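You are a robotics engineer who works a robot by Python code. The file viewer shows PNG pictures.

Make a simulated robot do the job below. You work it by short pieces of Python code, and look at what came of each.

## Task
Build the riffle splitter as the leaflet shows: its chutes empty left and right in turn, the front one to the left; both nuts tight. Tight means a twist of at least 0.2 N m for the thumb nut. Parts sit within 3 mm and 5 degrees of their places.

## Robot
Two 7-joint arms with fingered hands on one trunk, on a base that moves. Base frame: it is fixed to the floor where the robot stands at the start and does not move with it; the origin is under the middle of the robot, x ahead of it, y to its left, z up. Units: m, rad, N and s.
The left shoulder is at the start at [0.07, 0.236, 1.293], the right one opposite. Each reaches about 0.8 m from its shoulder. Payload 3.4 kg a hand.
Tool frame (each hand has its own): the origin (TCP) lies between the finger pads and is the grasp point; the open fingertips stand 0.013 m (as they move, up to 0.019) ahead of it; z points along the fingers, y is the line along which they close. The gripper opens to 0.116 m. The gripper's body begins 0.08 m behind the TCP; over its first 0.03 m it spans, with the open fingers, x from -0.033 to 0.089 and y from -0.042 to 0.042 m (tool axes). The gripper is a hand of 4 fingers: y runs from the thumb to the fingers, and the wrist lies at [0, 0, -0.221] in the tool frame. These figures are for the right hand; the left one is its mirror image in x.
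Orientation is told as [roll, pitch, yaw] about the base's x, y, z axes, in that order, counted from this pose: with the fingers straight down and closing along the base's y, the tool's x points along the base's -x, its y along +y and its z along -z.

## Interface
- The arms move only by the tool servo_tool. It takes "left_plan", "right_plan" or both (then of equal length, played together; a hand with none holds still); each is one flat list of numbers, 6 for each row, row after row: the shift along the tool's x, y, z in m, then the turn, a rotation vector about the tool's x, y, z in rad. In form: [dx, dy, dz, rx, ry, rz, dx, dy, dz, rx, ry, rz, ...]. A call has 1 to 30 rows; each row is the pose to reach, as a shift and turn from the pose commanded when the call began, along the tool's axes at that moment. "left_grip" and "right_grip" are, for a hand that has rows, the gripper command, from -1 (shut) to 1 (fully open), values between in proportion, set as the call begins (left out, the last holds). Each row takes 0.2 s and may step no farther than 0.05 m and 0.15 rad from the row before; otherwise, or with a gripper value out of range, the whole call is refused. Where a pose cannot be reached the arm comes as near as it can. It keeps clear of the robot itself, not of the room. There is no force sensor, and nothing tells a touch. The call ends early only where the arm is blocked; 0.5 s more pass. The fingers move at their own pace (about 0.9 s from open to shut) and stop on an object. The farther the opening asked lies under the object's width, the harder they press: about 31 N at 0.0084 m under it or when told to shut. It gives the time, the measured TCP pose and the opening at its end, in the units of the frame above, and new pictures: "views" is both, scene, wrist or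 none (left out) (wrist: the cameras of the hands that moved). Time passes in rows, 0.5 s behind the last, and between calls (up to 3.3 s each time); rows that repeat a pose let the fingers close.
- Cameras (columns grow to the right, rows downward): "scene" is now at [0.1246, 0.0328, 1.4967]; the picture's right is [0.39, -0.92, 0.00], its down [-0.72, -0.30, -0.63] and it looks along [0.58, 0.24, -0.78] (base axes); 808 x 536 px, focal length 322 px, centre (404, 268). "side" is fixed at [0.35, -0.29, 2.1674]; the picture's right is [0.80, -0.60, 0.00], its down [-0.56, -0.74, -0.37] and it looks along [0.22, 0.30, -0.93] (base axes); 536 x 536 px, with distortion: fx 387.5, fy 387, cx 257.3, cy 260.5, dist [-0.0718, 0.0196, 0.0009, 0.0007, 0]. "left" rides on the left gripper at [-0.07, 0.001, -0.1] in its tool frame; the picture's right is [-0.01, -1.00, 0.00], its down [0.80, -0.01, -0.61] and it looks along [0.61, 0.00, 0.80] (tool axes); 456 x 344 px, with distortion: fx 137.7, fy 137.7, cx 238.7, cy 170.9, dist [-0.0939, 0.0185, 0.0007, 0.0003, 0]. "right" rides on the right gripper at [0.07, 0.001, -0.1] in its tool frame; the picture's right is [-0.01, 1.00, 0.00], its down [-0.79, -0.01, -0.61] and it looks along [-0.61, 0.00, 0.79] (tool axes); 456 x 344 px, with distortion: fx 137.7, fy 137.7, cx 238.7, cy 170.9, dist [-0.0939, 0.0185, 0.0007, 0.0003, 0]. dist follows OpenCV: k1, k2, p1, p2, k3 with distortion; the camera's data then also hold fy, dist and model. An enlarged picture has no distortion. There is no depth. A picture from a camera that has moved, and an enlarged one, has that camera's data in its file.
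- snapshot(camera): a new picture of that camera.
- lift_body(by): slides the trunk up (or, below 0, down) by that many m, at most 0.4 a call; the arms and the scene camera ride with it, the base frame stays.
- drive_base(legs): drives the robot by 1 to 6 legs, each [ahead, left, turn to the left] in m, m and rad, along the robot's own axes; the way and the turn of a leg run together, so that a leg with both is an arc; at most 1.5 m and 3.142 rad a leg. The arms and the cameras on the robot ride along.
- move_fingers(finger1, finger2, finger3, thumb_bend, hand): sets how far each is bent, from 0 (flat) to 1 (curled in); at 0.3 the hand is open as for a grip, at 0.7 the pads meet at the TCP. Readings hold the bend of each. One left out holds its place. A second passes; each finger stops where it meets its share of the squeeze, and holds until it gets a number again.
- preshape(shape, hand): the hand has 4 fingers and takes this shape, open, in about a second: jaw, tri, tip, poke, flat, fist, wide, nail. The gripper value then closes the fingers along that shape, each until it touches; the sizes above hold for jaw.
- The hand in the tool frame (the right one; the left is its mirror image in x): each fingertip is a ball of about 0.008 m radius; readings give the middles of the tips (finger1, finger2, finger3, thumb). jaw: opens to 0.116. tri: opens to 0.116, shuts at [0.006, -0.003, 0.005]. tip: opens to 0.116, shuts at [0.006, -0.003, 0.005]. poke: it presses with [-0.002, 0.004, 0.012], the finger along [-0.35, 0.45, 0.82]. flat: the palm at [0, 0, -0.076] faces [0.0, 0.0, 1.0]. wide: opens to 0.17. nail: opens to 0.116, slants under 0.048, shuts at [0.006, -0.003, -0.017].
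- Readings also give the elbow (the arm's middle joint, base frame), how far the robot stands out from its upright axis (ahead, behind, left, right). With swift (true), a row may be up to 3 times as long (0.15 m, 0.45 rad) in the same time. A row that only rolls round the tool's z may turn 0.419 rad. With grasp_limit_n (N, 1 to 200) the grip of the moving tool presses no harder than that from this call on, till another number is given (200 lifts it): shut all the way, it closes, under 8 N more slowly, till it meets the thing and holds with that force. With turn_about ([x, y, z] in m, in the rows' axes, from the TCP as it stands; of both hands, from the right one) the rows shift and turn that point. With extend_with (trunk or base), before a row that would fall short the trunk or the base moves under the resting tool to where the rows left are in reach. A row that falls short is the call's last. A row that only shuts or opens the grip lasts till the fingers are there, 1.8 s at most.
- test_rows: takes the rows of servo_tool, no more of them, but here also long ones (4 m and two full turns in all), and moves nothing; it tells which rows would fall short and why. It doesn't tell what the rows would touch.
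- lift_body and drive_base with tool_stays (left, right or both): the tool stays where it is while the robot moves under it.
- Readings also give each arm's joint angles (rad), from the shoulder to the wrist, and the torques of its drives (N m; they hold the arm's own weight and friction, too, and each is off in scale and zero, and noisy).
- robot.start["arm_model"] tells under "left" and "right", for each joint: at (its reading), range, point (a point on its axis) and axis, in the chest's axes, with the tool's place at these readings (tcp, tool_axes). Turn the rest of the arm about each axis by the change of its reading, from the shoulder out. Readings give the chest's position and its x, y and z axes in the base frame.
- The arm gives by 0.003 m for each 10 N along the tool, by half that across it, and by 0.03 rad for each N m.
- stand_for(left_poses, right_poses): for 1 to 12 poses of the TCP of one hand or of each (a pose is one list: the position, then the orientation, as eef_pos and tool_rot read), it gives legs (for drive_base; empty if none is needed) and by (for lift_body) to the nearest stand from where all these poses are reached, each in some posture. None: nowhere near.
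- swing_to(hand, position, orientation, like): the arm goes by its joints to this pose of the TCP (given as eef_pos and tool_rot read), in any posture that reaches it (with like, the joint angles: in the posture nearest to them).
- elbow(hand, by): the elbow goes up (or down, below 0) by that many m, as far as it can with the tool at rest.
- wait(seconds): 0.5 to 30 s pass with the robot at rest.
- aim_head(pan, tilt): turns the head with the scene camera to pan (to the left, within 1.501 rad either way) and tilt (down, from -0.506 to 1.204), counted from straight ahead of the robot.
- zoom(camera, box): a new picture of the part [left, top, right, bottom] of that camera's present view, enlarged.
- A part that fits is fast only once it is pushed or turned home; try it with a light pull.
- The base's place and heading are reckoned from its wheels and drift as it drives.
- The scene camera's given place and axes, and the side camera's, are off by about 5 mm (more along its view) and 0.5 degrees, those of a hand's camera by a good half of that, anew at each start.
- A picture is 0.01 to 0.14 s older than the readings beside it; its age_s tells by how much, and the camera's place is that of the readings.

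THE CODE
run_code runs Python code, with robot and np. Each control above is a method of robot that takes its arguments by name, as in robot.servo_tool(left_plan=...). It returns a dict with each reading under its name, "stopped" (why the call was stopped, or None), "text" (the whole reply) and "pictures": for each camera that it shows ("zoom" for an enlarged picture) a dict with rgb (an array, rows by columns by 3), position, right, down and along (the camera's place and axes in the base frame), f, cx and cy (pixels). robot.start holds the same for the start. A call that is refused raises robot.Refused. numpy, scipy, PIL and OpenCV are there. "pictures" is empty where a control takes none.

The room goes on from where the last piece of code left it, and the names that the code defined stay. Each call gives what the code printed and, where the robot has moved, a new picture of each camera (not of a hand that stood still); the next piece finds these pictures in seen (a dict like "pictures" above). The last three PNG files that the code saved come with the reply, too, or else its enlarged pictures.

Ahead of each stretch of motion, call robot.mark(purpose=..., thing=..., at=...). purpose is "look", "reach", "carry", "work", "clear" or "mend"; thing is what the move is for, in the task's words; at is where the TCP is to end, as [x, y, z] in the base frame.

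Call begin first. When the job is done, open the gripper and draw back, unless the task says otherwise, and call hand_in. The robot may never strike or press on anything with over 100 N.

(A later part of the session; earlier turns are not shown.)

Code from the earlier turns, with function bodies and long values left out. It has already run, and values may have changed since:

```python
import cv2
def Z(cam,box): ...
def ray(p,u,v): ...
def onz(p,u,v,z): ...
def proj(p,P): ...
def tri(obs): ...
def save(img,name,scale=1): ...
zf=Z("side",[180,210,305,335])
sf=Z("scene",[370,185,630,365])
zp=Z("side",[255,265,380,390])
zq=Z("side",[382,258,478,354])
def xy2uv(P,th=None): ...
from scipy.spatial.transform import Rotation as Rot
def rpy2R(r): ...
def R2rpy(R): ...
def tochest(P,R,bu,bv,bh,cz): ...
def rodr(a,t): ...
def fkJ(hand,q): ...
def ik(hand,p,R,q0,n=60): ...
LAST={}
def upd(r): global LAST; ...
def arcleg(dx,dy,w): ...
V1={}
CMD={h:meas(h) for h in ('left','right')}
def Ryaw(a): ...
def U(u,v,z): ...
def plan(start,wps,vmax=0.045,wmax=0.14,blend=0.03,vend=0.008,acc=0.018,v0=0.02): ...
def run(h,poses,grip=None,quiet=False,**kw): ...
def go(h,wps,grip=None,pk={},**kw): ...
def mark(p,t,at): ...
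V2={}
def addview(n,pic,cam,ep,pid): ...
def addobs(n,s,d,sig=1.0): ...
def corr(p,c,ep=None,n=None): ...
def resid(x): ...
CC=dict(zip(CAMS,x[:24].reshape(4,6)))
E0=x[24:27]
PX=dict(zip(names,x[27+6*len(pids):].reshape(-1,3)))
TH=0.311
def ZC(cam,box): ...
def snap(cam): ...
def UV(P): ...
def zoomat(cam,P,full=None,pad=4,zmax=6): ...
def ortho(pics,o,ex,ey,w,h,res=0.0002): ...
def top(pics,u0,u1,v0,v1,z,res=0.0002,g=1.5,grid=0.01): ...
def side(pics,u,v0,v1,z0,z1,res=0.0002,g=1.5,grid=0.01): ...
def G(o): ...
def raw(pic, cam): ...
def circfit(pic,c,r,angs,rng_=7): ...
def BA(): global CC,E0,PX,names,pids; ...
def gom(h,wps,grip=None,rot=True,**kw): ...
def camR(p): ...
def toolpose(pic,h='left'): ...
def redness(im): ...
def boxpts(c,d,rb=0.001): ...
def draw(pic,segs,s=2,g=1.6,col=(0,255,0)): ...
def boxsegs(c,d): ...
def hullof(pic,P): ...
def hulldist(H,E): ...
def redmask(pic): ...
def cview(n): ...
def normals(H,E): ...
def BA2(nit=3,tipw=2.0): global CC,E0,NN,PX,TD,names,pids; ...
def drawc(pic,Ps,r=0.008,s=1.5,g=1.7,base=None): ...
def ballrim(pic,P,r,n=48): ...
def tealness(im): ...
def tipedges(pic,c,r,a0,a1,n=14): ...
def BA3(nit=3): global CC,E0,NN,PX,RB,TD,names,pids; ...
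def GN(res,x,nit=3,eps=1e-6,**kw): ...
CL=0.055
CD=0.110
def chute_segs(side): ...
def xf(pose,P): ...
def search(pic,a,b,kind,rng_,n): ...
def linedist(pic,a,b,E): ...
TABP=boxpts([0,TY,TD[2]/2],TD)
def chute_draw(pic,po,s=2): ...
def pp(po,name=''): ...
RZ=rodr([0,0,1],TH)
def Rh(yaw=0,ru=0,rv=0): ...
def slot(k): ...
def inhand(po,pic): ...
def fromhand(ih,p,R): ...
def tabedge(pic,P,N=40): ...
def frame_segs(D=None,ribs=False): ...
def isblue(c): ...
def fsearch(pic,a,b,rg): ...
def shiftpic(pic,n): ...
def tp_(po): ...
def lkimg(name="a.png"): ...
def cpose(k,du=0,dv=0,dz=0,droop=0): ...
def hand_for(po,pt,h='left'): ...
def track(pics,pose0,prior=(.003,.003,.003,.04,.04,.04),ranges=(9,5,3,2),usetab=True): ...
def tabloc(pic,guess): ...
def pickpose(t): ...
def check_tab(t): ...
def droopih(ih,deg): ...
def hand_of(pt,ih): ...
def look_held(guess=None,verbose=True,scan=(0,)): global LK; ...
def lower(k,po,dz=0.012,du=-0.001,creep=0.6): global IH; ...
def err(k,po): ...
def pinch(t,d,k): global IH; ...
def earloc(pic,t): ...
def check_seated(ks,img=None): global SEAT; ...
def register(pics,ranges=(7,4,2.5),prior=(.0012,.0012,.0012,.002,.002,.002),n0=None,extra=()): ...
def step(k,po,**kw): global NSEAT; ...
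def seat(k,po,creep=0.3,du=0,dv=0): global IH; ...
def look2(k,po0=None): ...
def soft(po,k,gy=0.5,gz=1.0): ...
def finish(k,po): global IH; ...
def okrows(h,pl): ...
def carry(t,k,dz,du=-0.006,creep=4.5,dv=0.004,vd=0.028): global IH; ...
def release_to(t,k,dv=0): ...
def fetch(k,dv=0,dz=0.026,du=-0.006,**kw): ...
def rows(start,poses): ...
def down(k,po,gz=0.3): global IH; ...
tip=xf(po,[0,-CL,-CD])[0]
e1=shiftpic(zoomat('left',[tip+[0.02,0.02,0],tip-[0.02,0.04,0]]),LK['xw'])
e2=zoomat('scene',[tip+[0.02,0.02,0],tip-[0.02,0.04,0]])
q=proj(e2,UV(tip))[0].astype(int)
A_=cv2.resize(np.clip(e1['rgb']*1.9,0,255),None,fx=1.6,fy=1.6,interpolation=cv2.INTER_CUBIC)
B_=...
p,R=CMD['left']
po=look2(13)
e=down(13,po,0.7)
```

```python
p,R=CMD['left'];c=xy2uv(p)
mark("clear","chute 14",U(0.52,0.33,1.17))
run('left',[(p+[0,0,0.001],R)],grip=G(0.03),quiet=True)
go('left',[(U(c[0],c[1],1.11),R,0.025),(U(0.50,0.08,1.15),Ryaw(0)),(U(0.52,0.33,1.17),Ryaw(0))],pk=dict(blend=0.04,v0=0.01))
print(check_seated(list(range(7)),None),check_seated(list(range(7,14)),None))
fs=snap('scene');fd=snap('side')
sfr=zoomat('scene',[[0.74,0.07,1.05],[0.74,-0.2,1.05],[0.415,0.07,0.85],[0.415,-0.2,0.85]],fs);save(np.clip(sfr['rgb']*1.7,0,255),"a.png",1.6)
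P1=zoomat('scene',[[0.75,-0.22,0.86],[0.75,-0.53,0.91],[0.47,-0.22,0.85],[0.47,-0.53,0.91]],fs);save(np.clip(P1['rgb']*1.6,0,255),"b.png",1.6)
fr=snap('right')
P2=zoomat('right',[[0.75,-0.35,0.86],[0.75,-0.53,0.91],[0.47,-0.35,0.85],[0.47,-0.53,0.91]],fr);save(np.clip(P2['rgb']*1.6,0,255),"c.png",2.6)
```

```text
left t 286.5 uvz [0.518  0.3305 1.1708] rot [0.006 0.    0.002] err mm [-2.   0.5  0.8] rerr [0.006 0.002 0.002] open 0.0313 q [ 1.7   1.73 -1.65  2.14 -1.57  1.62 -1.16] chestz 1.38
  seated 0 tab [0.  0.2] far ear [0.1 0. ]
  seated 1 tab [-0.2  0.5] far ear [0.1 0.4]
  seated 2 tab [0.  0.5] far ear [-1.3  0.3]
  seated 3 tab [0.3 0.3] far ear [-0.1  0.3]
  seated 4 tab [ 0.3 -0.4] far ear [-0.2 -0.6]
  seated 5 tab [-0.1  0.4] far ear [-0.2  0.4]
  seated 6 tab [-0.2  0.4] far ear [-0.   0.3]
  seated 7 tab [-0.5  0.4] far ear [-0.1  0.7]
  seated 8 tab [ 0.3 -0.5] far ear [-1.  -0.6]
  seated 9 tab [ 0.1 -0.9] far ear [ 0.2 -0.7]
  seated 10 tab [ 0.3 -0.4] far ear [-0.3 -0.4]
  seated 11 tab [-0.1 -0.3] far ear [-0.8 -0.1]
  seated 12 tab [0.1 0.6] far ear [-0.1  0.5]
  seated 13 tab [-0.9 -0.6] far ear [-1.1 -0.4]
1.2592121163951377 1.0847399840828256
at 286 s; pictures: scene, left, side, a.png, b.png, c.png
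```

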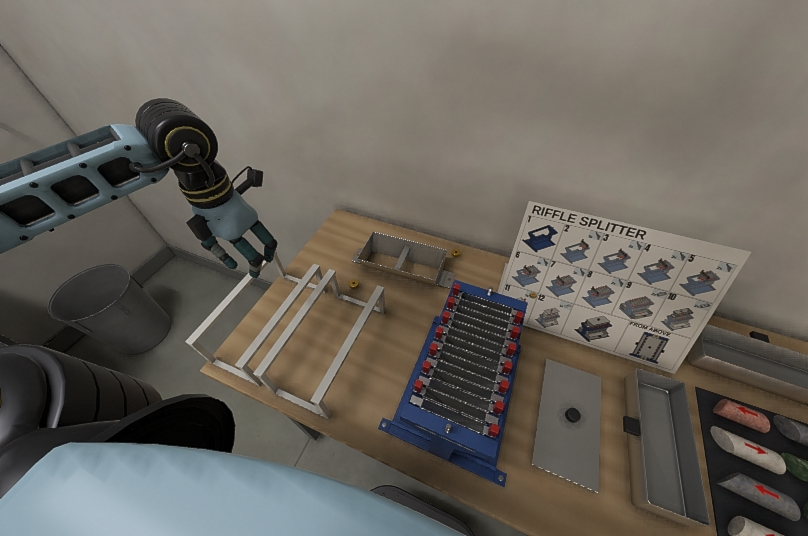

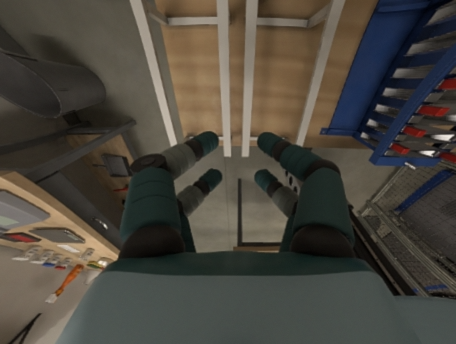

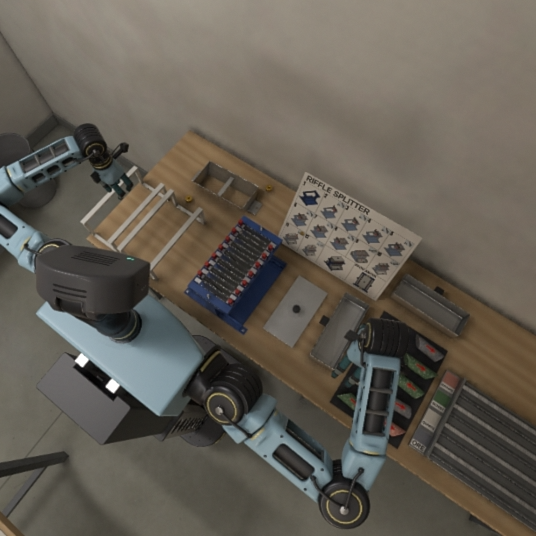

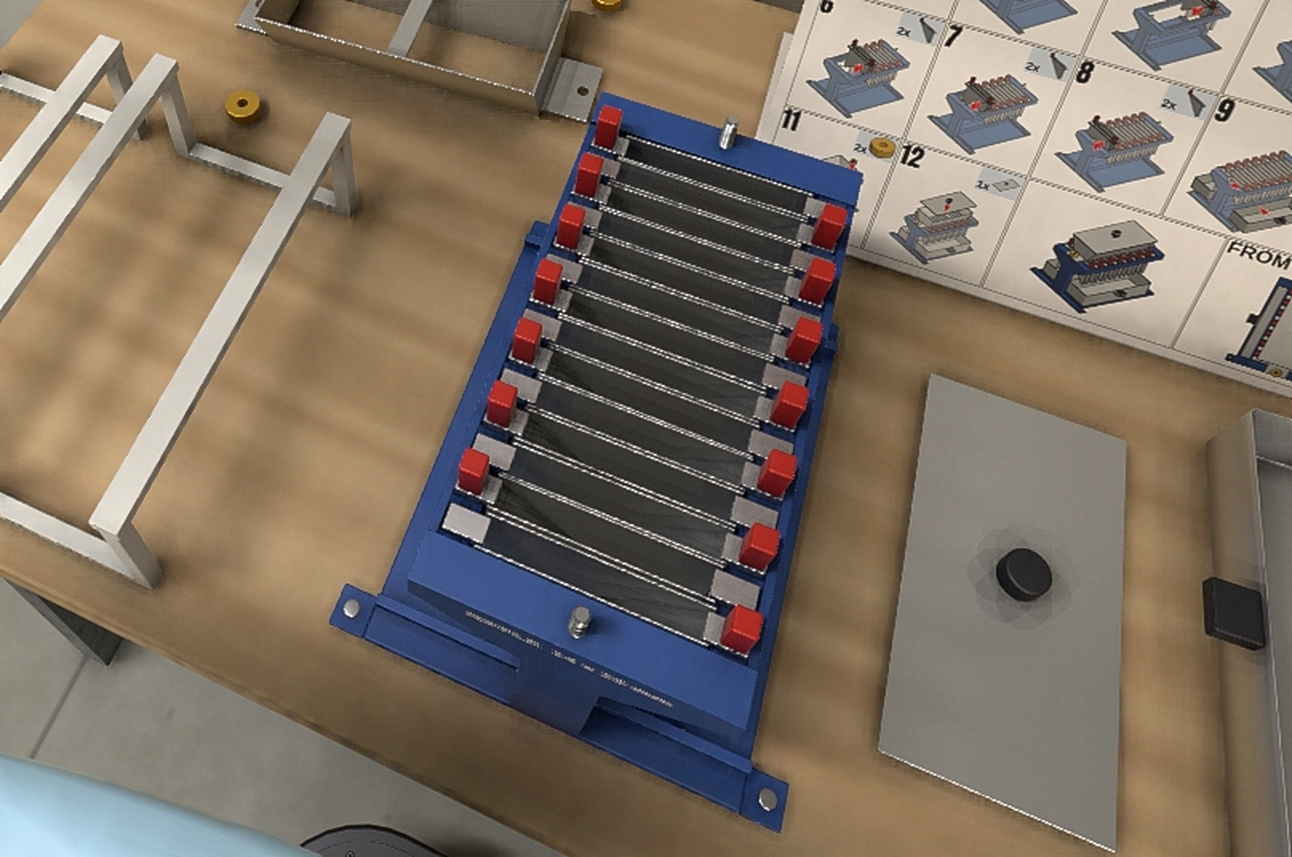

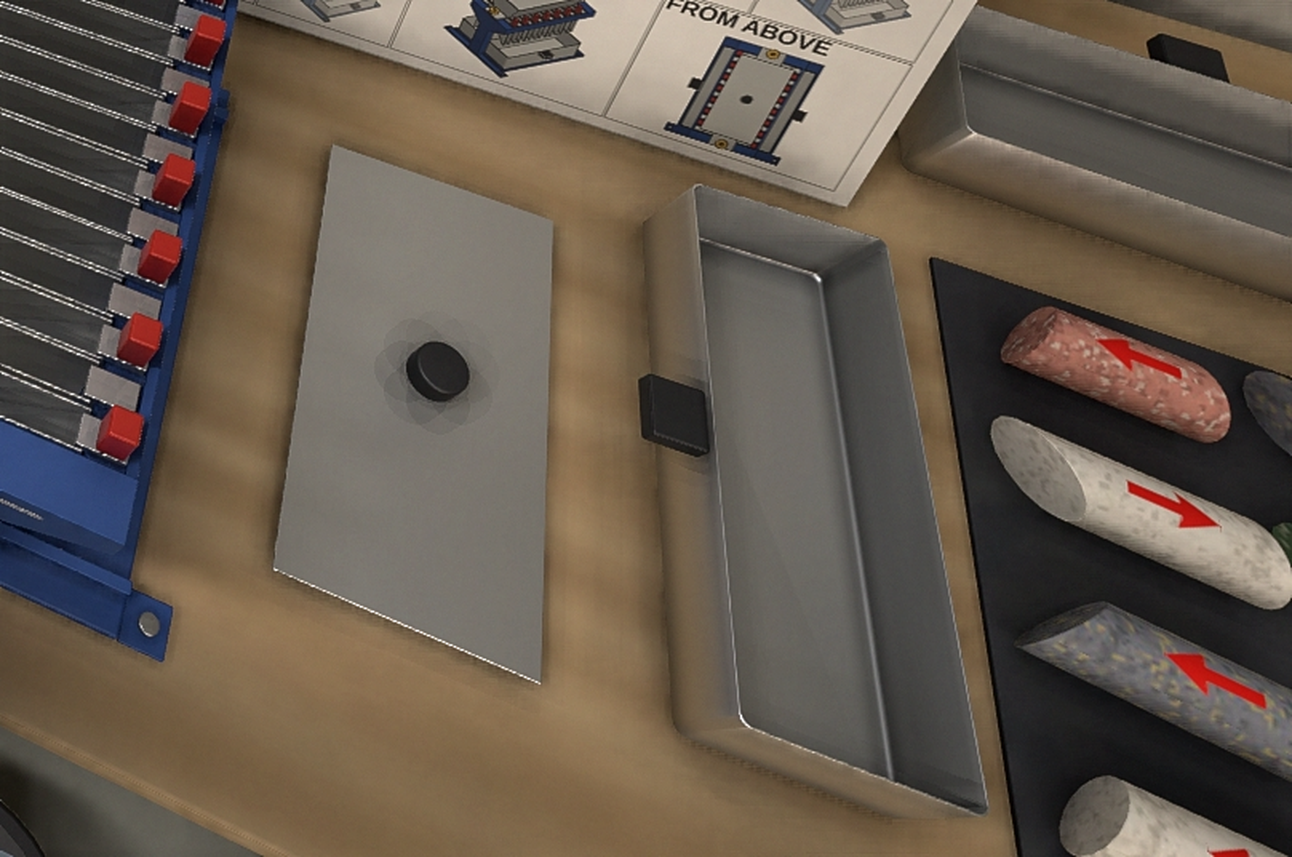

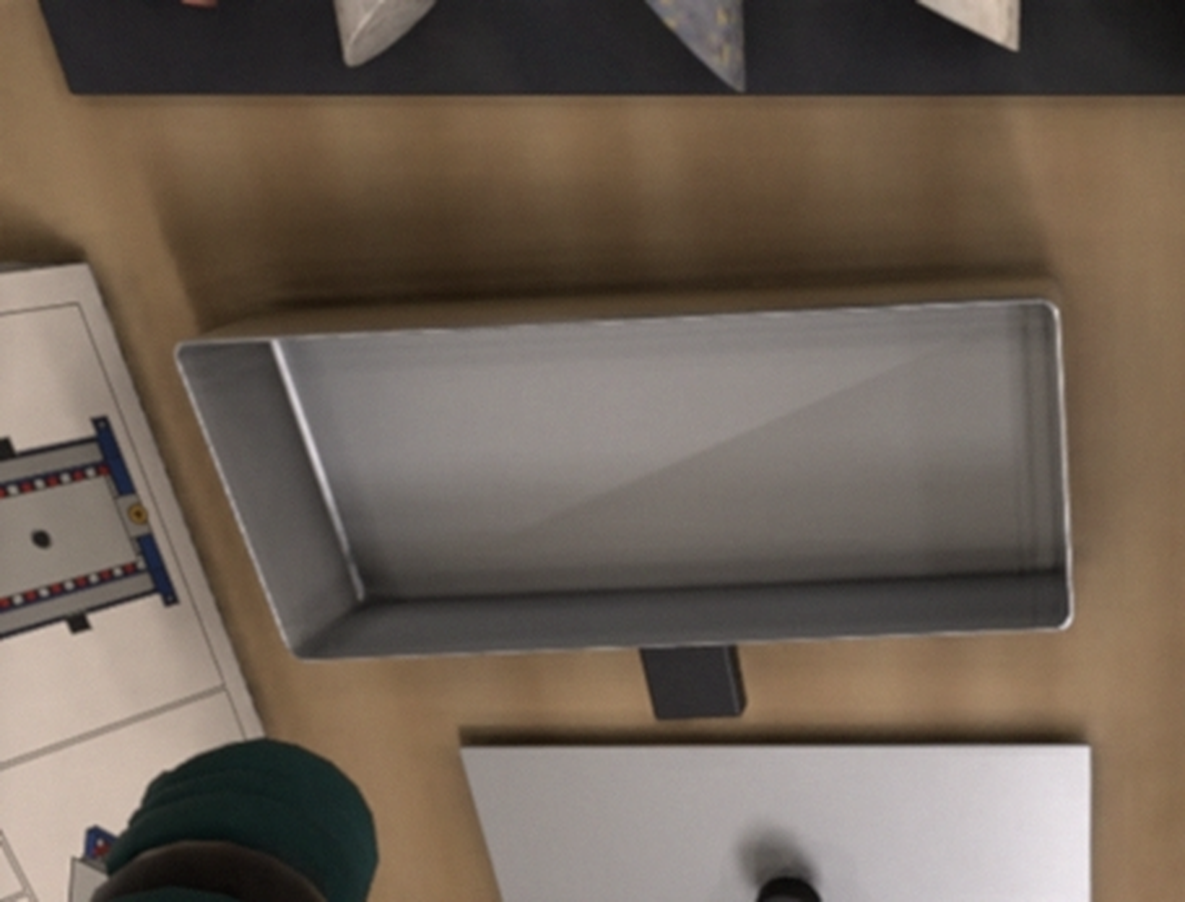

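```python
def TT(*obs):
    X,e=tri([(p,(q[0]+.5)/s-.5,(q[1]+.5)/s-.5) for p,s,q in obs]);return xy2uv(X).round(4),e
zpc=corr(zp,CC['side']);zfc=corr(zf,CC['side']);zqc=corr(zq,CC['side']);sf2c=corr(V2['sf'],CC['scene']);sf0=corr(sf,CC['scene'],E0);rfc=corr(V1['rf'],CC['right'])
for n,a_,b_,c_ in [('BL',(695,183),(772,228),(293,661)),('BR',(886,240),(975,345),(175,345)),('FR',(989,816),(677,893),(1057,298)),('FL',(742,723),(466,763),(1073,629)),('hB',(653,375),(581,424),(655,717)),('hF',(654,436),(546,485),(739,715))]:
    print(n,TT((P1,1.6,a_),(zpc,2,b_),(P2,2.6,c_)))
print('knob',TT((P1,1.6,(443,368)),(zpc,2,(352,367)),(rfc,3,(159,560))))
print('lid',[xy2uv(PX[n]).round(4) for n in ('lFL','lFR','lBL','lBR')],'bolt',xy2uv(PX['boltL']),xy2uv(PX['eFL']),xy2uv(PX['eFR']))
print('hopper',[xy2uv(PX[n]).round(4) for n in ('hFL','hFR','hBL','hBR','holeL','holeR','nut1','nut2','fstud','bstud')])
# guides and beam
print('guide FL end top inner',TT((sf2c,2,(304,702)),(sf0,2,(197,909))),'FR',TT((sf2c,2,(793,919)),(zfc,2,(536,987))))
print('guide BR top inner',TT((sf2c,2,(903,377)),(zfc,2,(891,492))),'base BR',TT((sf2c,2,(905,353)),(zfc,2,(916,464))))
print('beam back L',TT((sf2c,2,(673,288)),(zfc,2,(651,333)),(sf0,2,(472,379))),'R',TT((sf2c,2,(717,301)),(zfc,2,(697,364))))
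fr=snap('right');fs=snap('scene')
P3=zoomat('scene',[[0.95,-0.53,0.91],[0.95,-0.81,0.91],[0.80,-0.53,0.85],[0.80,-0.81,0.85]],fs);P4=zoomat('right',[[0.95,-0.53,0.91],[0.95,-0.81,0.91],[0.80,-0.53,0.85],[0.80,-0.81,0.85]],fr)
save(np.clip(P3['rgb']*1.6,0,255),"a.png",1.3)
save(np.hstack([top([sf2c],0.41,0.73,-0.20,0.06,0.862,0.0004,2.0),top([zfc],0.41,0.73,-0.20,0.06,0.862,0.0004,2.0)]),"b.png")
```

```text
BL (array([ 0.7311, -0.4066,  0.9104]), [0.0019, 0.001, 0.0023])
BR (array([ 0.7353, -0.4963,  0.9093]), [0.0015, 0.0015, 0.0017])
FR (array([ 0.4882, -0.5077,  0.9064]), [0.0008, 0.0018, 0.0025])
FL (array([ 0.4834, -0.4173,  0.9085]), [0.0012, 0.0025, 0.0033])
hB (array([ 0.6204, -0.3862,  0.906 ]), [0.0019, 0.0011, 0.003])
hF (array([ 0.5922, -0.3871,  0.9047]), [0.0026, 0.0015, 0.0039])
knob (array([ 0.5918, -0.2991,  0.8854]), [0.0003, 0.0008, 0.0006])
lid [array([ 0.4775, -0.2408,  0.8567]), array([ 0.4783, -0.36  ,  0.8567]), array([ 0.7091, -0.2392,  0.8567]), array([ 0.7098, -0.3591,  0.8568])] bolt [0.4325 0.0537 0.8552] [0.4208 0.0626 0.852 ] [ 0.4214 -0.2007  0.8501]
hopper [array([0.7788, 0.2962, 0.909 ]), array([0.7904, 0.07  , 0.9089]), array([0.8925, 0.302 , 0.909 ]), array([0.9043, 0.0763, 0.909 ]), array([0.8343, 0.3282, 0.8544]), array([0.8494, 0.0457, 0.8534]), array([0.7292, 0.2865, 0.8634]), array([0.9502, 0.0568, 0.8634]), array([ 0.4304, -0.0688,  1.0466]), array([ 0.7122, -0.0685,  1.0481])]
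guide FL end top inner (array([0.4421, 0.0402, 0.8675]), [0.0002, 0.0002]) FR (array([ 0.4436, -0.1787,  0.8628]), [0.001, 0.001])
guide BR top inner (array([ 0.7002, -0.178 ,  0.865 ]), [0.0004, 0.0004]) base BR (array([ 0.7206, -0.1781,  0.8543]), [0.0001, 0.0001])
beam back L (array([ 0.6961, -0.0563,  0.8813]), [0.0003, 0.0007, 0.001]) R (array([ 0.6965, -0.0802,  0.8804]), [0.0012, 0.0012])
at 286 s; pictures: a.png, b.png
```

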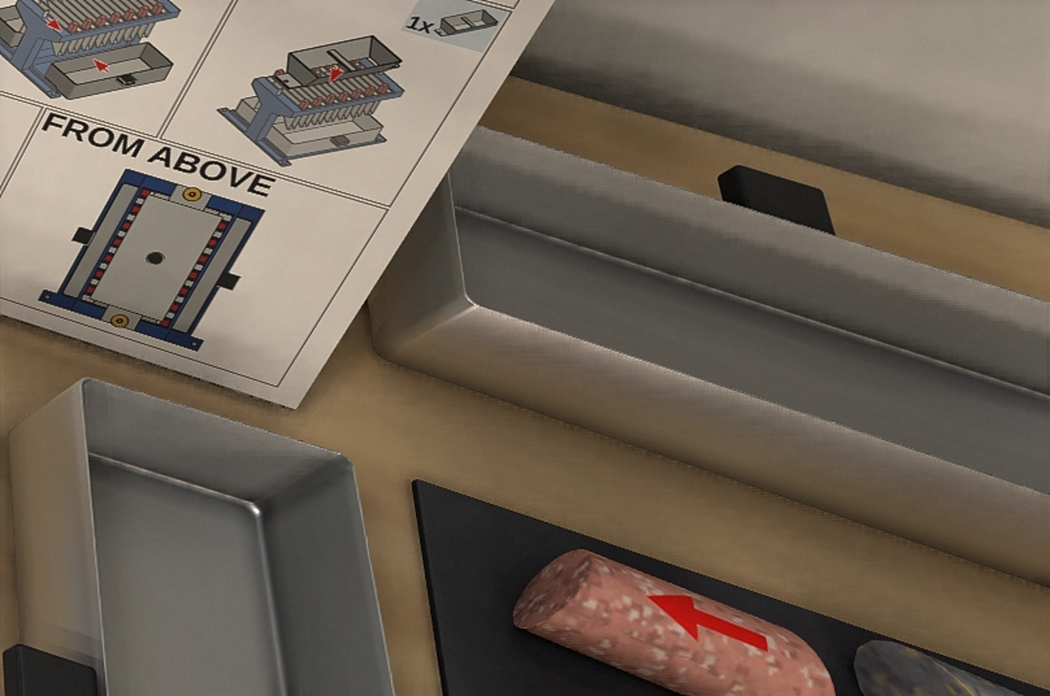

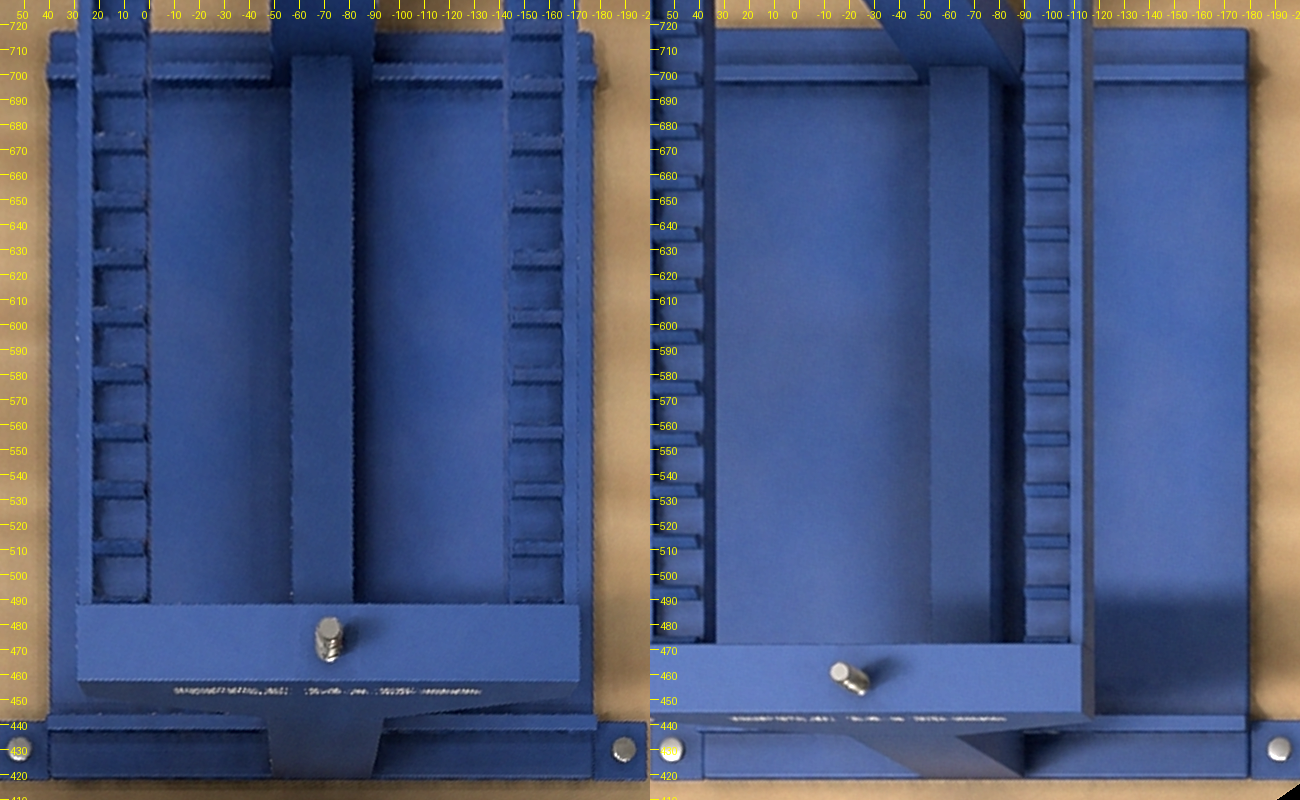

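```python
def testw(h,w):
    t=robot.test_rows(**{h+'_plan':rows(CMD[h],w)})['text'];print(t.split('\n')[0])
for uu,ug in ((0.527,0.565),(0.615,0.653)):
    testw('right',[(U(ug,-0.459,1.05),Ryaw(np.pi+0.045)),(U(ug,-0.459,0.895),Ryaw(np.pi+0.045)),(U(ug,-0.459,1.13),Ryaw(np.pi+0.045)),(U(uu,0.088,1.13),Ryaw(np.pi)),(U(uu,0.088,0.93),Ryaw(np.pi)),(U(uu,0.06,0.90),Ryaw(np.pi))])
a=ZC('right',[270,90,456,344]);save(np.clip(a['rgb']*2.2,0,255),"a.png",2)
b_=ZC('side',[20,230,260,470]);save(np.clip(b_['rgb']*1.6,0,255),"b.png",1.6)
print(LAST['chest position'],xy2uv(LAST['chest position']),xy2uv(a['position']))
```

```text
right hand would fall short: row 5 (row 5: the arm would meet the robot's body; short by 0.048 m and 0.0 rad; another posture of the arm reaches the last pose; with extend_with the robot looks for a place from which the rows are in reach)
right hand would fall short: row 5, 6 (row 5: the arm would meet the robot's body; short by 0.181 m and 0.0 rad; the last pose is in reach with the trunk moved by -0.2 m; with extend_with the robot looks for a place from which the rows are in reach)
[0.1915, -0.0308, 1.38] [ 0.1729 -0.0879  1.38  ] [ 0.4808 -0.567   1.3507]
at 286 s; pictures: scene, side, a.png, b.png
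```

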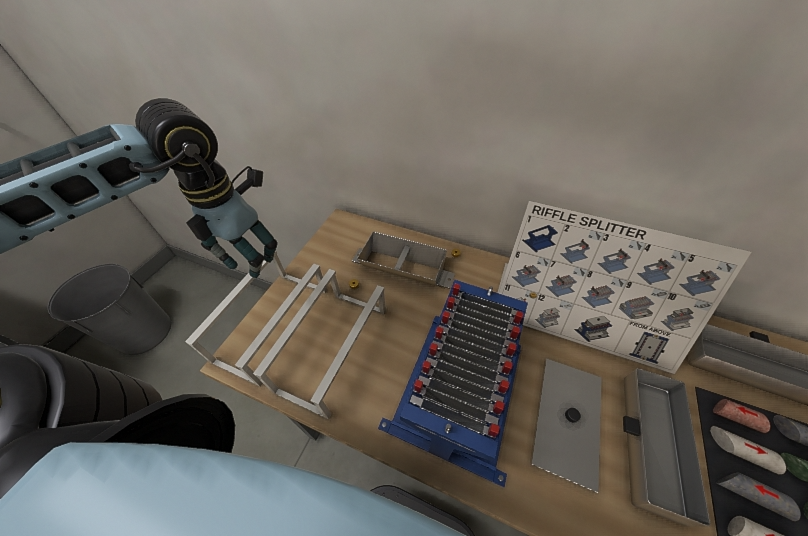

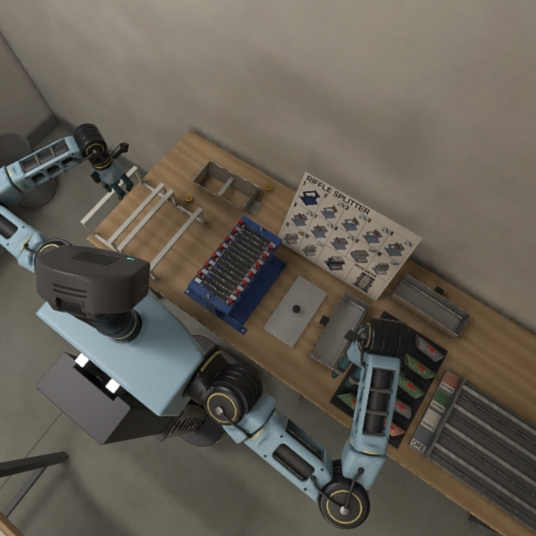

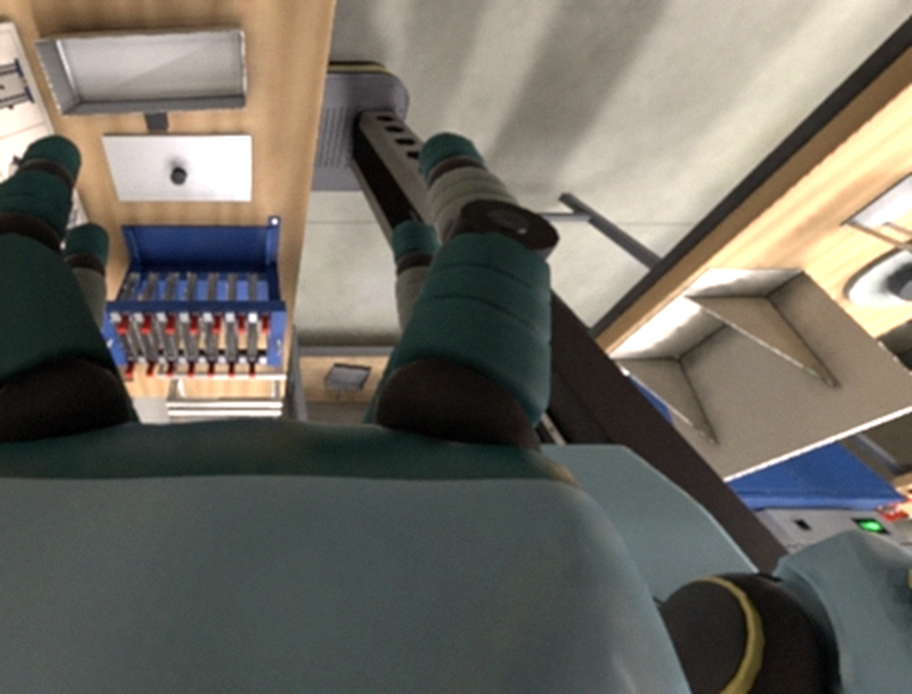

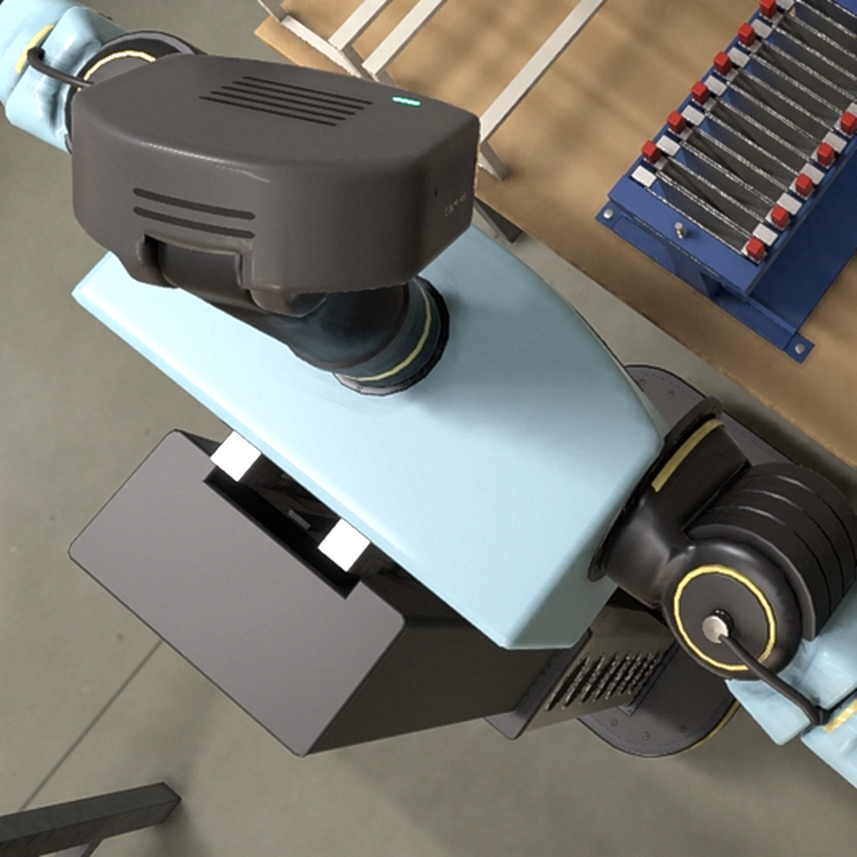

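```python
for q in [(560,445),(622,445),(745,570)]:
    o,dd=ray(a,q[0]/2,q[1]/2);o=xy2uv(o);dd=xy2uv(dd)
    print([ (o+dd*(vv-o[1])/dd[1]).round(3) for vv in (-0.088-0.16,-0.088-0.12)])
qr=np.array([1.3,0.8,-1.6,1.5,-1.7,1.3,-1.0])
def chk(h,st,poses,q0):
    for u,v,z,R in poses:
        p,Rr=tochest(U(u,v,z),R,st[0],st[1],0,st[2]);q,e=ik(h,p,Rr,q0,120);print('  ',(u,v,z),round(e,4),q.round(2),'elbow z',round(fkJ(h,q)[3][3][2]+st[2],2))
print('S2');chk('right',(0.31,-0.24,1.31),[(0.868,-0.632,0.895,Ryaw(np.pi+1.545)),(0.615,-0.225,0.9,Ryaw(np.pi)),(0.653,-0.455,0.895,Ryaw(np.pi)),(0.571,-0.20,0.9,Ryaw(np.pi/2))],qr)
print('S4');chk('right',(0.24,0.0,1.29),[(0.615,0.088,1.12,Ryaw(np.pi)),(0.615,0.06,0.9,Ryaw(np.pi)),(0.527,0.088,0.93,Ryaw(np.pi))],qr)
chk('left',(0.24,0.0,1.29),[(0.84,0.186,0.89,Ryaw(np.pi/2)),(0.571,-0.069,1.07,Ryaw(0)),(0.571,0.07,0.9,Ryaw(np.pi/2))],qr)
```

```text
[array([ 0.221, -0.248,  1.241]), array([ 0.189, -0.208,  1.228])]
[array([ 0.17 , -0.248,  1.241]), array([ 0.131, -0.208,  1.227])]
[array([ 0.152, -0.248,  1.313]), array([ 0.111, -0.208,  1.309])]
S2
   (0.868, -0.632, 0.895) 0.0012 [ 1.23  0.74 -1.65  0.87 -1.57  1.17 -2.97] elbow z 1.23
   (0.615, -0.225, 0.9) 0.0 [ 1.12  0.27 -1.78  1.85 -2.08  1.4   0.1 ] elbow z 1.19
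   (0.653, -0.455, 0.895) 0.0 [ 1.14  1.05 -1.77  2.1  -2.07  1.21 -0.4 ] elbow z 1.24
   (0.571, -0.2, 0.9) 0.0001 [ 0.93  0.2  -1.68  1.88 -2.24  1.56  1.72] elbow z 1.14
S4
   (0.615, 0.088, 1.12) 0.0 [ 1.59  0.01 -1.43  1.56 -1.55  1.71 -0.02] elbow z 1.3
   (0.615, 0.06, 0.9) 0.0 [ 1.19  0.09 -1.71  1.51 -1.94  1.39 -0.09] elbow z 1.19
   (0.527, 0.088, 0.93) 0.0001 [ 1.19  0.01 -1.71  1.74 -1.97  1.5   0.2 ] elbow z 1.18
   (0.84, 0.186, 0.89) 0.0001 [ 1.23  0.27 -1.54  0.68 -1.73  1.28  0.42] elbow z 1.2
   (0.571, -0.069, 1.07) 0.0 [ 1.48  0.11 -1.5   1.81 -1.64  1.65  0.13] elbow z 1.27
   (0.571, 0.07, 0.9) 0.0002 [ 1.06  0.6  -1.64  2.03 -2.1   1.45  1.48] elbow z 1.17
at 286 s; pictures: none, as the robot has not moved
```

```python
EW=np.zeros(3)   # reported base frame -> my bench frame (x, y, turn)
def Ew(p,R=None):
    Rz=rodr([0,0,1],EW[2]);q=Rz@np.array(p,float)+[EW[0],EW[1],0];return q if R is None else (q,Rz@R)
def meas(h,r=None):
    r=r or LAST;return Ew(r[h+'_eef_pos'],rpy2R(r[h+'_tool_rot']))
def ZC(cam,box): return corr(Z(cam,box),CC[cam],None if cam=='side' else EW)
def snap(cam): return corr(robot.snapshot(camera=cam)['pictures'][cam],CC[cam],None if cam=='side' else EW)
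def mark(p,t,at):
    q=rodr([0,0,1],-EW[2])@(np.array(at,float)-[EW[0],EW[1],0]);robot.mark(purpose=p,thing=t,at=[round(float(x),4) for x in q])
def show(h,r=None):
    r=r or LAST;p,R=meas(h,r)
    print(h,'t',r['time'],'uvz',xy2uv(p),'rot',(R2rpy(RZ.T@R)).round(3),'err mm',(xy2uv(p-CMD[h][0])*1000).round(1),'rerr',Rot.from_matrix(R@CMD[h][1].T).as_rotvec().round(3),'open',r[h+'_opening'],'q',np.round(r[h+'_joint angles'],2),'chestz',r['chest position'][2])
def basepose(r=None):
    x,y,h=(r or LAST)['robot x, y, heading'];return Ew([x,y,0]),h+EW[2]
def drive_to(u,v,hd=0):
    b0,h0=basepose();dlt=rodr([0,0,1],-h0)@(U(u,v,0)-b0)
    r=upd(robot.drive_base(legs=[arcleg(dlt[0],dlt[1],TH+hd-h0)]));b1,h1=basepose();Rz=rodr([0,0,1],h1-h0)
    for h in CMD: CMD[h]=(b1+Rz@(CMD[h][0]-b0),Rz@CMD[h][1])
    print('base',xy2uv(b1),round(h1-TH,4),r['stopped'])
def lift(by):
    z0_={h:meas(h)[0][2] for h in CMD};r=upd(robot.lift_body(by=by))
    for h in CMD: CMD[h]=(CMD[h][0]+[0,0,by],CMD[h][1])
    print('lift',[round(meas(h)[0][2]-z0_[h],4) for h in CMD],r['chest position'][2])
def tabs_reg(pics,x0=None,prior=(.006,.006,.0008,.0012,.0012,.01),ranges=(14,8,4,2.5)):
    """pose correction of pictures (taken from one place) from the frame's edges and the seated tabs"""
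    x=np.zeros(6) if x0 is None else np.array(x0,float);segs=frame_segs()
    for it,rg in enumerate(ranges):
        M=[];TB=[]
        for i,pic in enumerate(pics):
            q=shiftpic(pic,x)
            if it>0:
              for a,b in segs:
                if min(((UV([a,b])-q['position'])@q['along']))<0.02: continue
                E=fsearch(q,a,b,rg)
                if E is not None: M.append((i,a,b,E))
            for k in range(14):
                P=xf(cpose(k),TABP)
                if ((UV(P)-q['position'])@q['along']).min()<0.02: continue
                E=tabedge(q,P,16)
                if E is not None: TB.append((i,P,E,normals(hullof(q,P)+(E.mean(0)-hullof(q,P).mean(0))*(it==0),E)))
        def res(x):
            Q=[shiftpic(p,x) for p in pics]
            return np.concatenate([linedist(Q[i],a,b,E)/0.8 for i,a,b,E in M]+[((E*nr).sum(1)-(nr@proj(Q[i],UV(P)).T).max(1))/1.5 for i,P,E,nr in TB]+[x/np.array(prior)])
        s=GN(res,x,2);x=s.x
    return x,dict(tabs=len(TB),n=len(s.fun)-6,inl=round(float((np.abs(s.fun[:-6])<1.5).mean()),2))
FBOX=[[0.73,0.02,1.05],[0.73,-0.155,1.05],[0.415,0.02,1.02],[0.415,-0.155,1.02]]
def rebase(cam='scene'):
    global EW
    pic=zoomat(cam,FBOX,pad=10);x,inf=tabs_reg([pic]);print('rebase',(x*1000).round(1),inf)
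    c=pic['position'];Rz=rodr([0,0,1],x[5]);t=c+x[:3]*[1,1,0]-Rz@c
    EW=np.r_[(Rz@[EW[0],EW[1],0]+t)[:2],EW[2]+x[5]]
    for h in CMD: CMD[h]=(Rz@CMD[h][0]+t,Rz@CMD[h][1])
    return shiftpic(pic,x)
mark("reach","far pan",U(0.868,-0.632,0.895))
lift(-0.075);drive_to(0.31,-0.24)
upd(robot.aim_head(pan=-0.25,tilt=1.0))
q=rebase();print(EW);save(draw(q,frame_segs(),1.3),"a.png");show('right');show('left')
```

```text
lift [np.float64(-0.0739), np.float64(-0.0734)] 1.307
base [ 0.3066 -0.2374  0.    ] 0.004 None
rebase [ 5.3 -5.3  1.7 -0.1 -0.1 -1.6] {'tabs': 13, 'n': 305, 'inl': 0.86}
[ 0.0055 -0.0046 -0.0016]
right t 291.9 uvz [ 0.6197 -0.6539  1.1765] rot [-0.004 -0.002  1.58 ] err mm [-6.3 -1.9  1.5] rerr [ 0.003 -0.003  0.001] open 0.1159 q [ 2.25  1.82 -1.84  2.23 -1.45  1.97  0.45] chestz 1.305
left t 291.9 uvz [0.6587 0.1724 1.0963] rot [0.004 0.001 0.001] err mm [-2.3 -2.7  1.3] rerr [ 0.003  0.002 -0.001] open 0.0313 q [ 1.79  1.73 -1.74  2.14 -1.58  1.63 -1.16] chestz 1.305
at 292 s; pictures: scene, right, left, side, a.png
```

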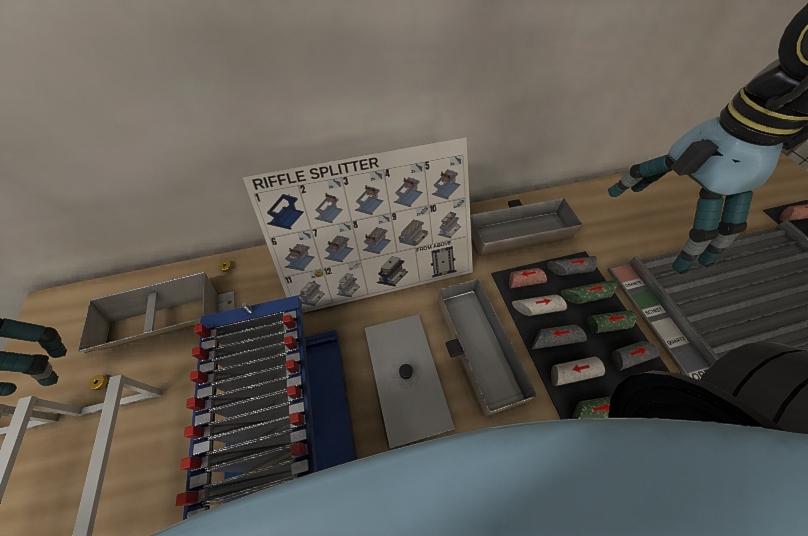

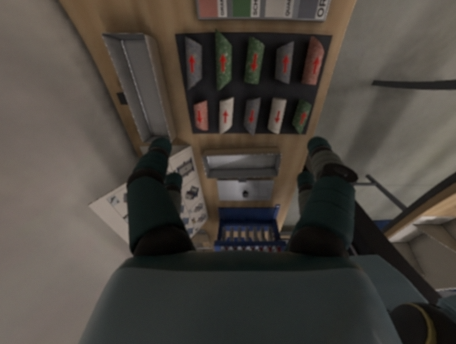

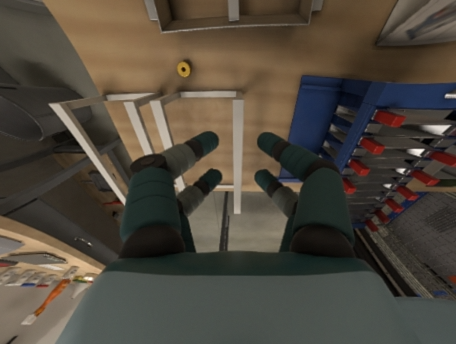

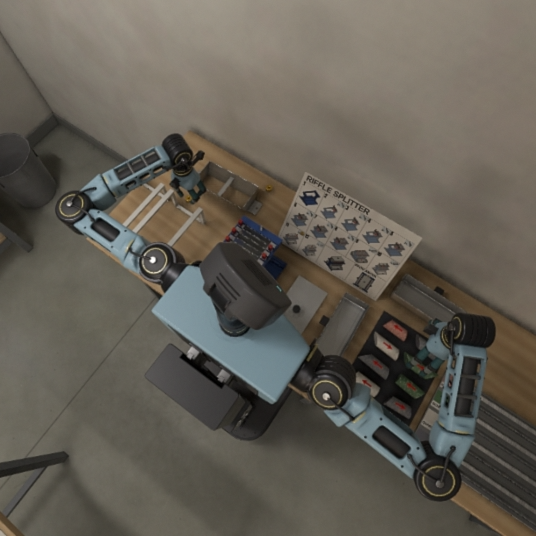

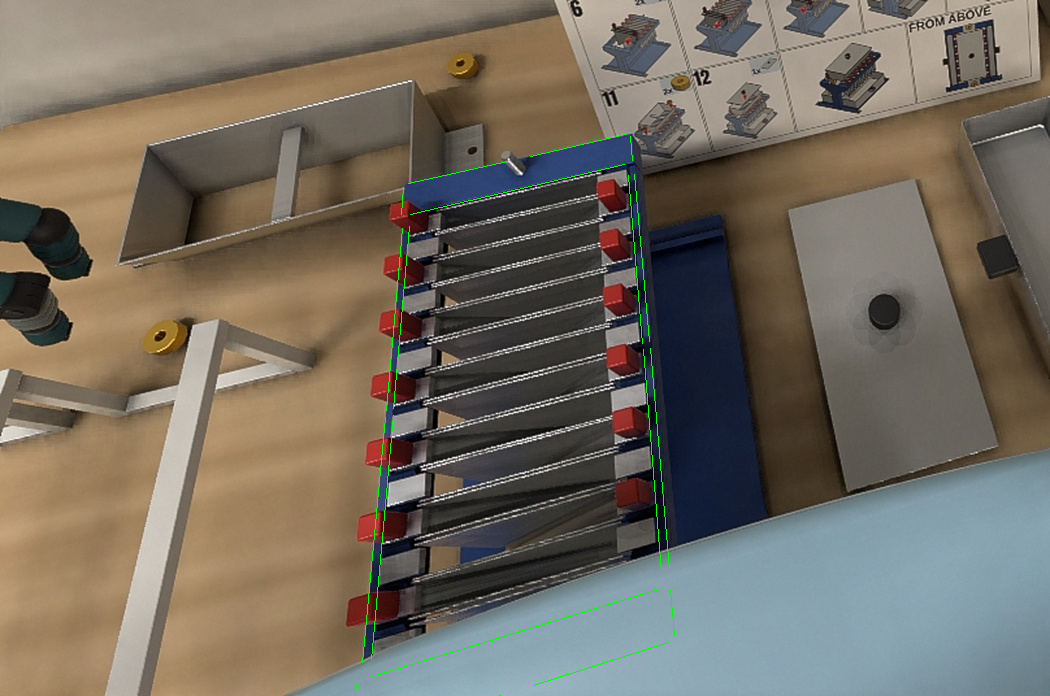

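```python
pic=zoomat('left',FBOX,pad=6);x,inf=tabs_reg([pic],prior=(.003,.003,.002,.002,.002,.003));print('left cam',(x*1000).round(1),inf)
PL,PW=0.248,0.090
def panpose(c,yaw): return (np.array(c,float),rodr([0,0,1],yaw))    # origin: middle of the rim; x along the length; handle on +y
def pansegs(L=None,W=None):
    L=(L or PL)/2;W=(W or PW)/2
    return [((-L+.008,W,0),(-0.02,W,0)),((0.02,W,0),(L-.008,W,0)),((-L+.008,-W,0),(L-.008,-W,0)),((L,-W+.008,0),(L,W-.008,0)),((-L,-W+.008,0),(-L,W-.008,0))]
def fitsegs(pics,pose0,segs,prior=(.005,.005,.005,.002,.002,.05),ranges=(10,6,3,2),kind='edge',piv=(0,0,0),step=0.012):
    x=np.zeros(6);piv=np.array(piv,float)
    def P(x):
        R=Rot.from_rotvec(x[3:]).as_matrix()@pose0[1];return (pose0[0]+pose0[1]@piv+x[:3]-R@piv,R)
    for rg in ranges:
        po=P(x);M=[]
        for pic in pics:
            for sg in segs:
                a,b=sg[:2];A,B=xf(po,[a,b])
                if min(((UV([A,B])-pic['position'])@pic['along']))<0.02: continue
                E=search(pic,A,B,sg[2] if len(sg)>2 else kind,rg,max(2,int(np.linalg.norm(A-B)/step)))
                if E is not None: M.append((pic,a,b,E))
        s=GN(lambda x:np.concatenate([linedist(pic,*xf(P(x),[a,b]),E)/0.9 for pic,a,b,E in M]+[x/np.array(prior)]),x,2);x=s.x
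    return P(x),dict(n=len(s.fun)-6,inl=round(float((np.abs(s.fun[:-6])<2).mean()),2))
def ps(po): return (po[0].round(4).tolist(),np.degrees(Rot.from_matrix(po[1]).as_euler('xyz')).round(2).tolist())
def pandraw(pic,po,s=1.3): return draw(pic,[tuple(xf(po,sg[:2])) for sg in pansegs()],s)
fs=snap('scene');fr=snap('right')
B2=[[0.95,-0.53,0.91],[0.95,-0.81,0.91],[0.80,-0.53,0.85],[0.80,-0.81,0.85]];B1=[[0.75,-0.38,0.91],[0.75,-0.53,0.91],[0.47,-0.38,0.85],[0.47,-0.53,0.91]]
s2p=zoomat('scene',B2,fs);r2p=zoomat('right',B2,fr);s1p=zoomat('scene',B1,fs)
PAN1,i1=fitsegs([s1p,zpc,P1],panpose([0.6095,-0.457,0.908],0.045),pansegs());print(ps(PAN1),i1)
g=np.mean([xy2uv(onz(zqc,(q[0]+.5)/1.5-.5,(q[1]+.5)/1.5-.5,0.907)) for q in [(200,132),(734,468),(640,645),(98,295)]],0);print(g)
PAN2,i2=fitsegs([s2p,zqc],panpose(g,-np.pi/2-0.02),pansegs());print(ps(PAN2),i2)
print(ps(fitsegs([r2p],PAN2,pansegs(),prior=(.005,.005,.0003,.001,.001,.03))[0]))
save(pandraw(s2p,PAN2),"a.png");save(np.hstack([pandraw(zqc,PAN2,1),pandraw(r2p,PAN2,536/347)[:536]]),"b.png")
```

```text
left cam [-3.2  3.1 -0.5 -1.   1.2  0.9] {'tabs': 10, 'n': 203, 'inl': 0.92}
([0.6098, -0.4593, 0.9045], [-0.4, -0.59, 2.73]) {'n': 129, 'inl': 0.95}
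[ 0.8647 -0.6725  0.907 ]
([0.8704, -0.6805, 0.8945], [2.11, -0.08, -91.88]) {'n': 83, 'inl': 0.96}
([0.8756, -0.6779, 0.8948], [2.14, -0.07, -92.2])
at 292 s; pictures: a.png, b.png
```

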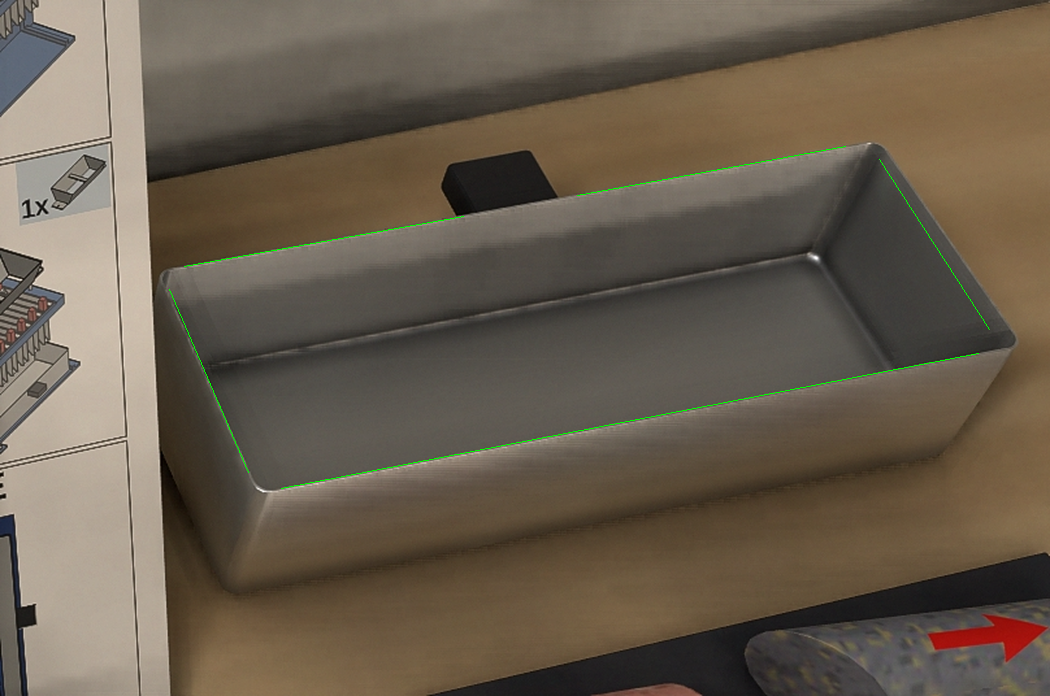

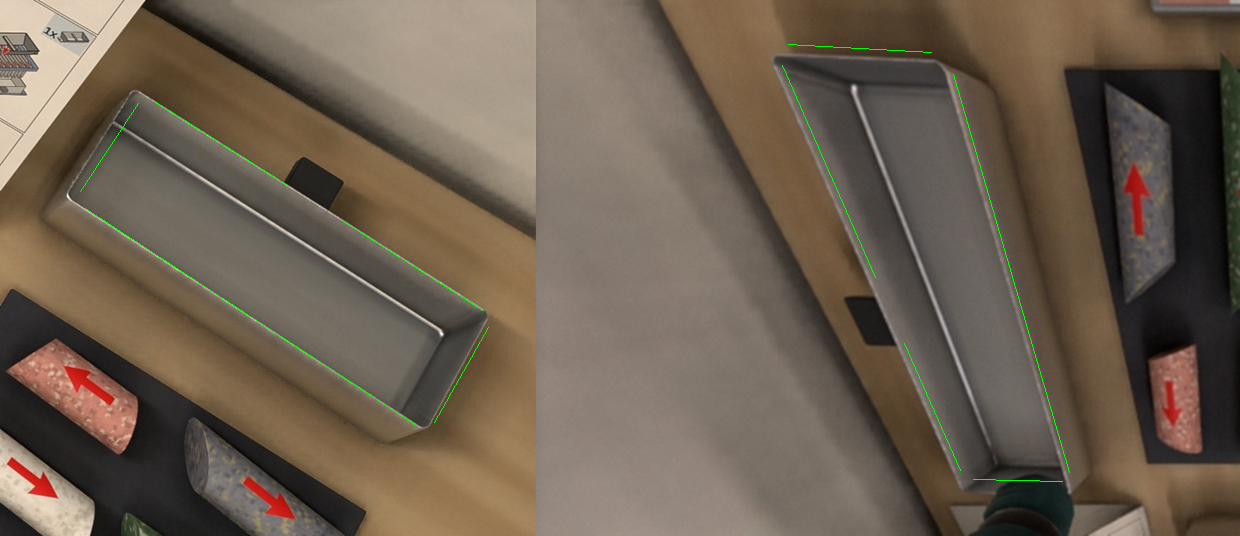

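```python
ZR=0.9045
def applyE(x,c):
    global EW
    Rz=rodr([0,0,1],x[5]);t=c+x[:3]*[1,1,0]-Rz@c
    EW=np.r_[(Rz@[EW[0],EW[1],0]+t)[:2],EW[2]+x[5]]
    for h in CMD: CMD[h]=(Rz@CMD[h][0]+t,Rz@CMD[h][1])
flat=(.006,.006,.0001,.0002,.0002,.04)
for n,p_ in (('scene',s2p),('side',zqc),('right',r2p)):
    po_,i_=fitsegs([p_],panpose([0.866,-0.674,ZR],-np.pi/2-0.03),pansegs(),prior=flat,ranges=(14,8,4,2));print(n,ps(po_),i_)
applyE(np.array([-0.0025,0.0025,0,0,0,0]),np.zeros(3))
PAN2=panpose([0.867,-0.674,ZR],-np.pi/2-0.03)
GOFF=0.045
gp=xf(PAN2,[-GOFF,0,0])[0];print(gp)
Rg=Ryaw(np.pi/2-0.03)
w=[(U(gp[0]-0.01,gp[1]-0.005,1.02),Rg),(U(gp[0],gp[1],0.955),Rg,0.025)]
pl=plan(CMD['right'],w,blend=0.04);okrows('right',pl+[(U(gp[0],gp[1],0.885),Rg)])
mark("reach","far pan",U(gp[0],gp[1],0.885));run('right',pl)
rp=zoomat('right',[[0.93,-0.55,0.905],[0.93,-0.76,0.905],[0.80,-0.55,0.905],[0.80,-0.76,0.905]])
po_,i_=fitsegs([rp],PAN2,pansegs(),prior=(.006,.006,.002,.002,.002,.04),ranges=(16,8,4,2));print(ps(po_),i_)
save(pandraw(rp,po_,2),"a.png")
```

```text
scene ([0.8625, -0.6759, 0.9046], [0.0, -0.01, -91.65]) {'n': 41, 'inl': 0.9}
side ([0.8659, -0.6743, 0.9045], [0.0, 0.0, -91.58]) {'n': 39, 'inl': 1.0}
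right ([0.8696, -0.676, 0.9045], [0.0, 0.0, -92.24]) {'n': 42, 'inl': 1.0}
[ 0.8683 -0.629   0.9045]
right t 294.7 uvz [ 0.8621 -0.6316  0.9584] rot [-0.005  0.002  1.539] err mm [-6.2 -2.6  3.4] rerr [-0.001 -0.005 -0.001] open 0.1159 q [ 1.6   0.86 -2.06  1.13 -1.34  1.15  0.25] chestz 1.3061
([0.8669, -0.6716, 0.9064], [0.0, 0.0, -92.08]) {'n': 27, 'inl': 1.0}
at 295 s; pictures: scene, right, side, a.png
```

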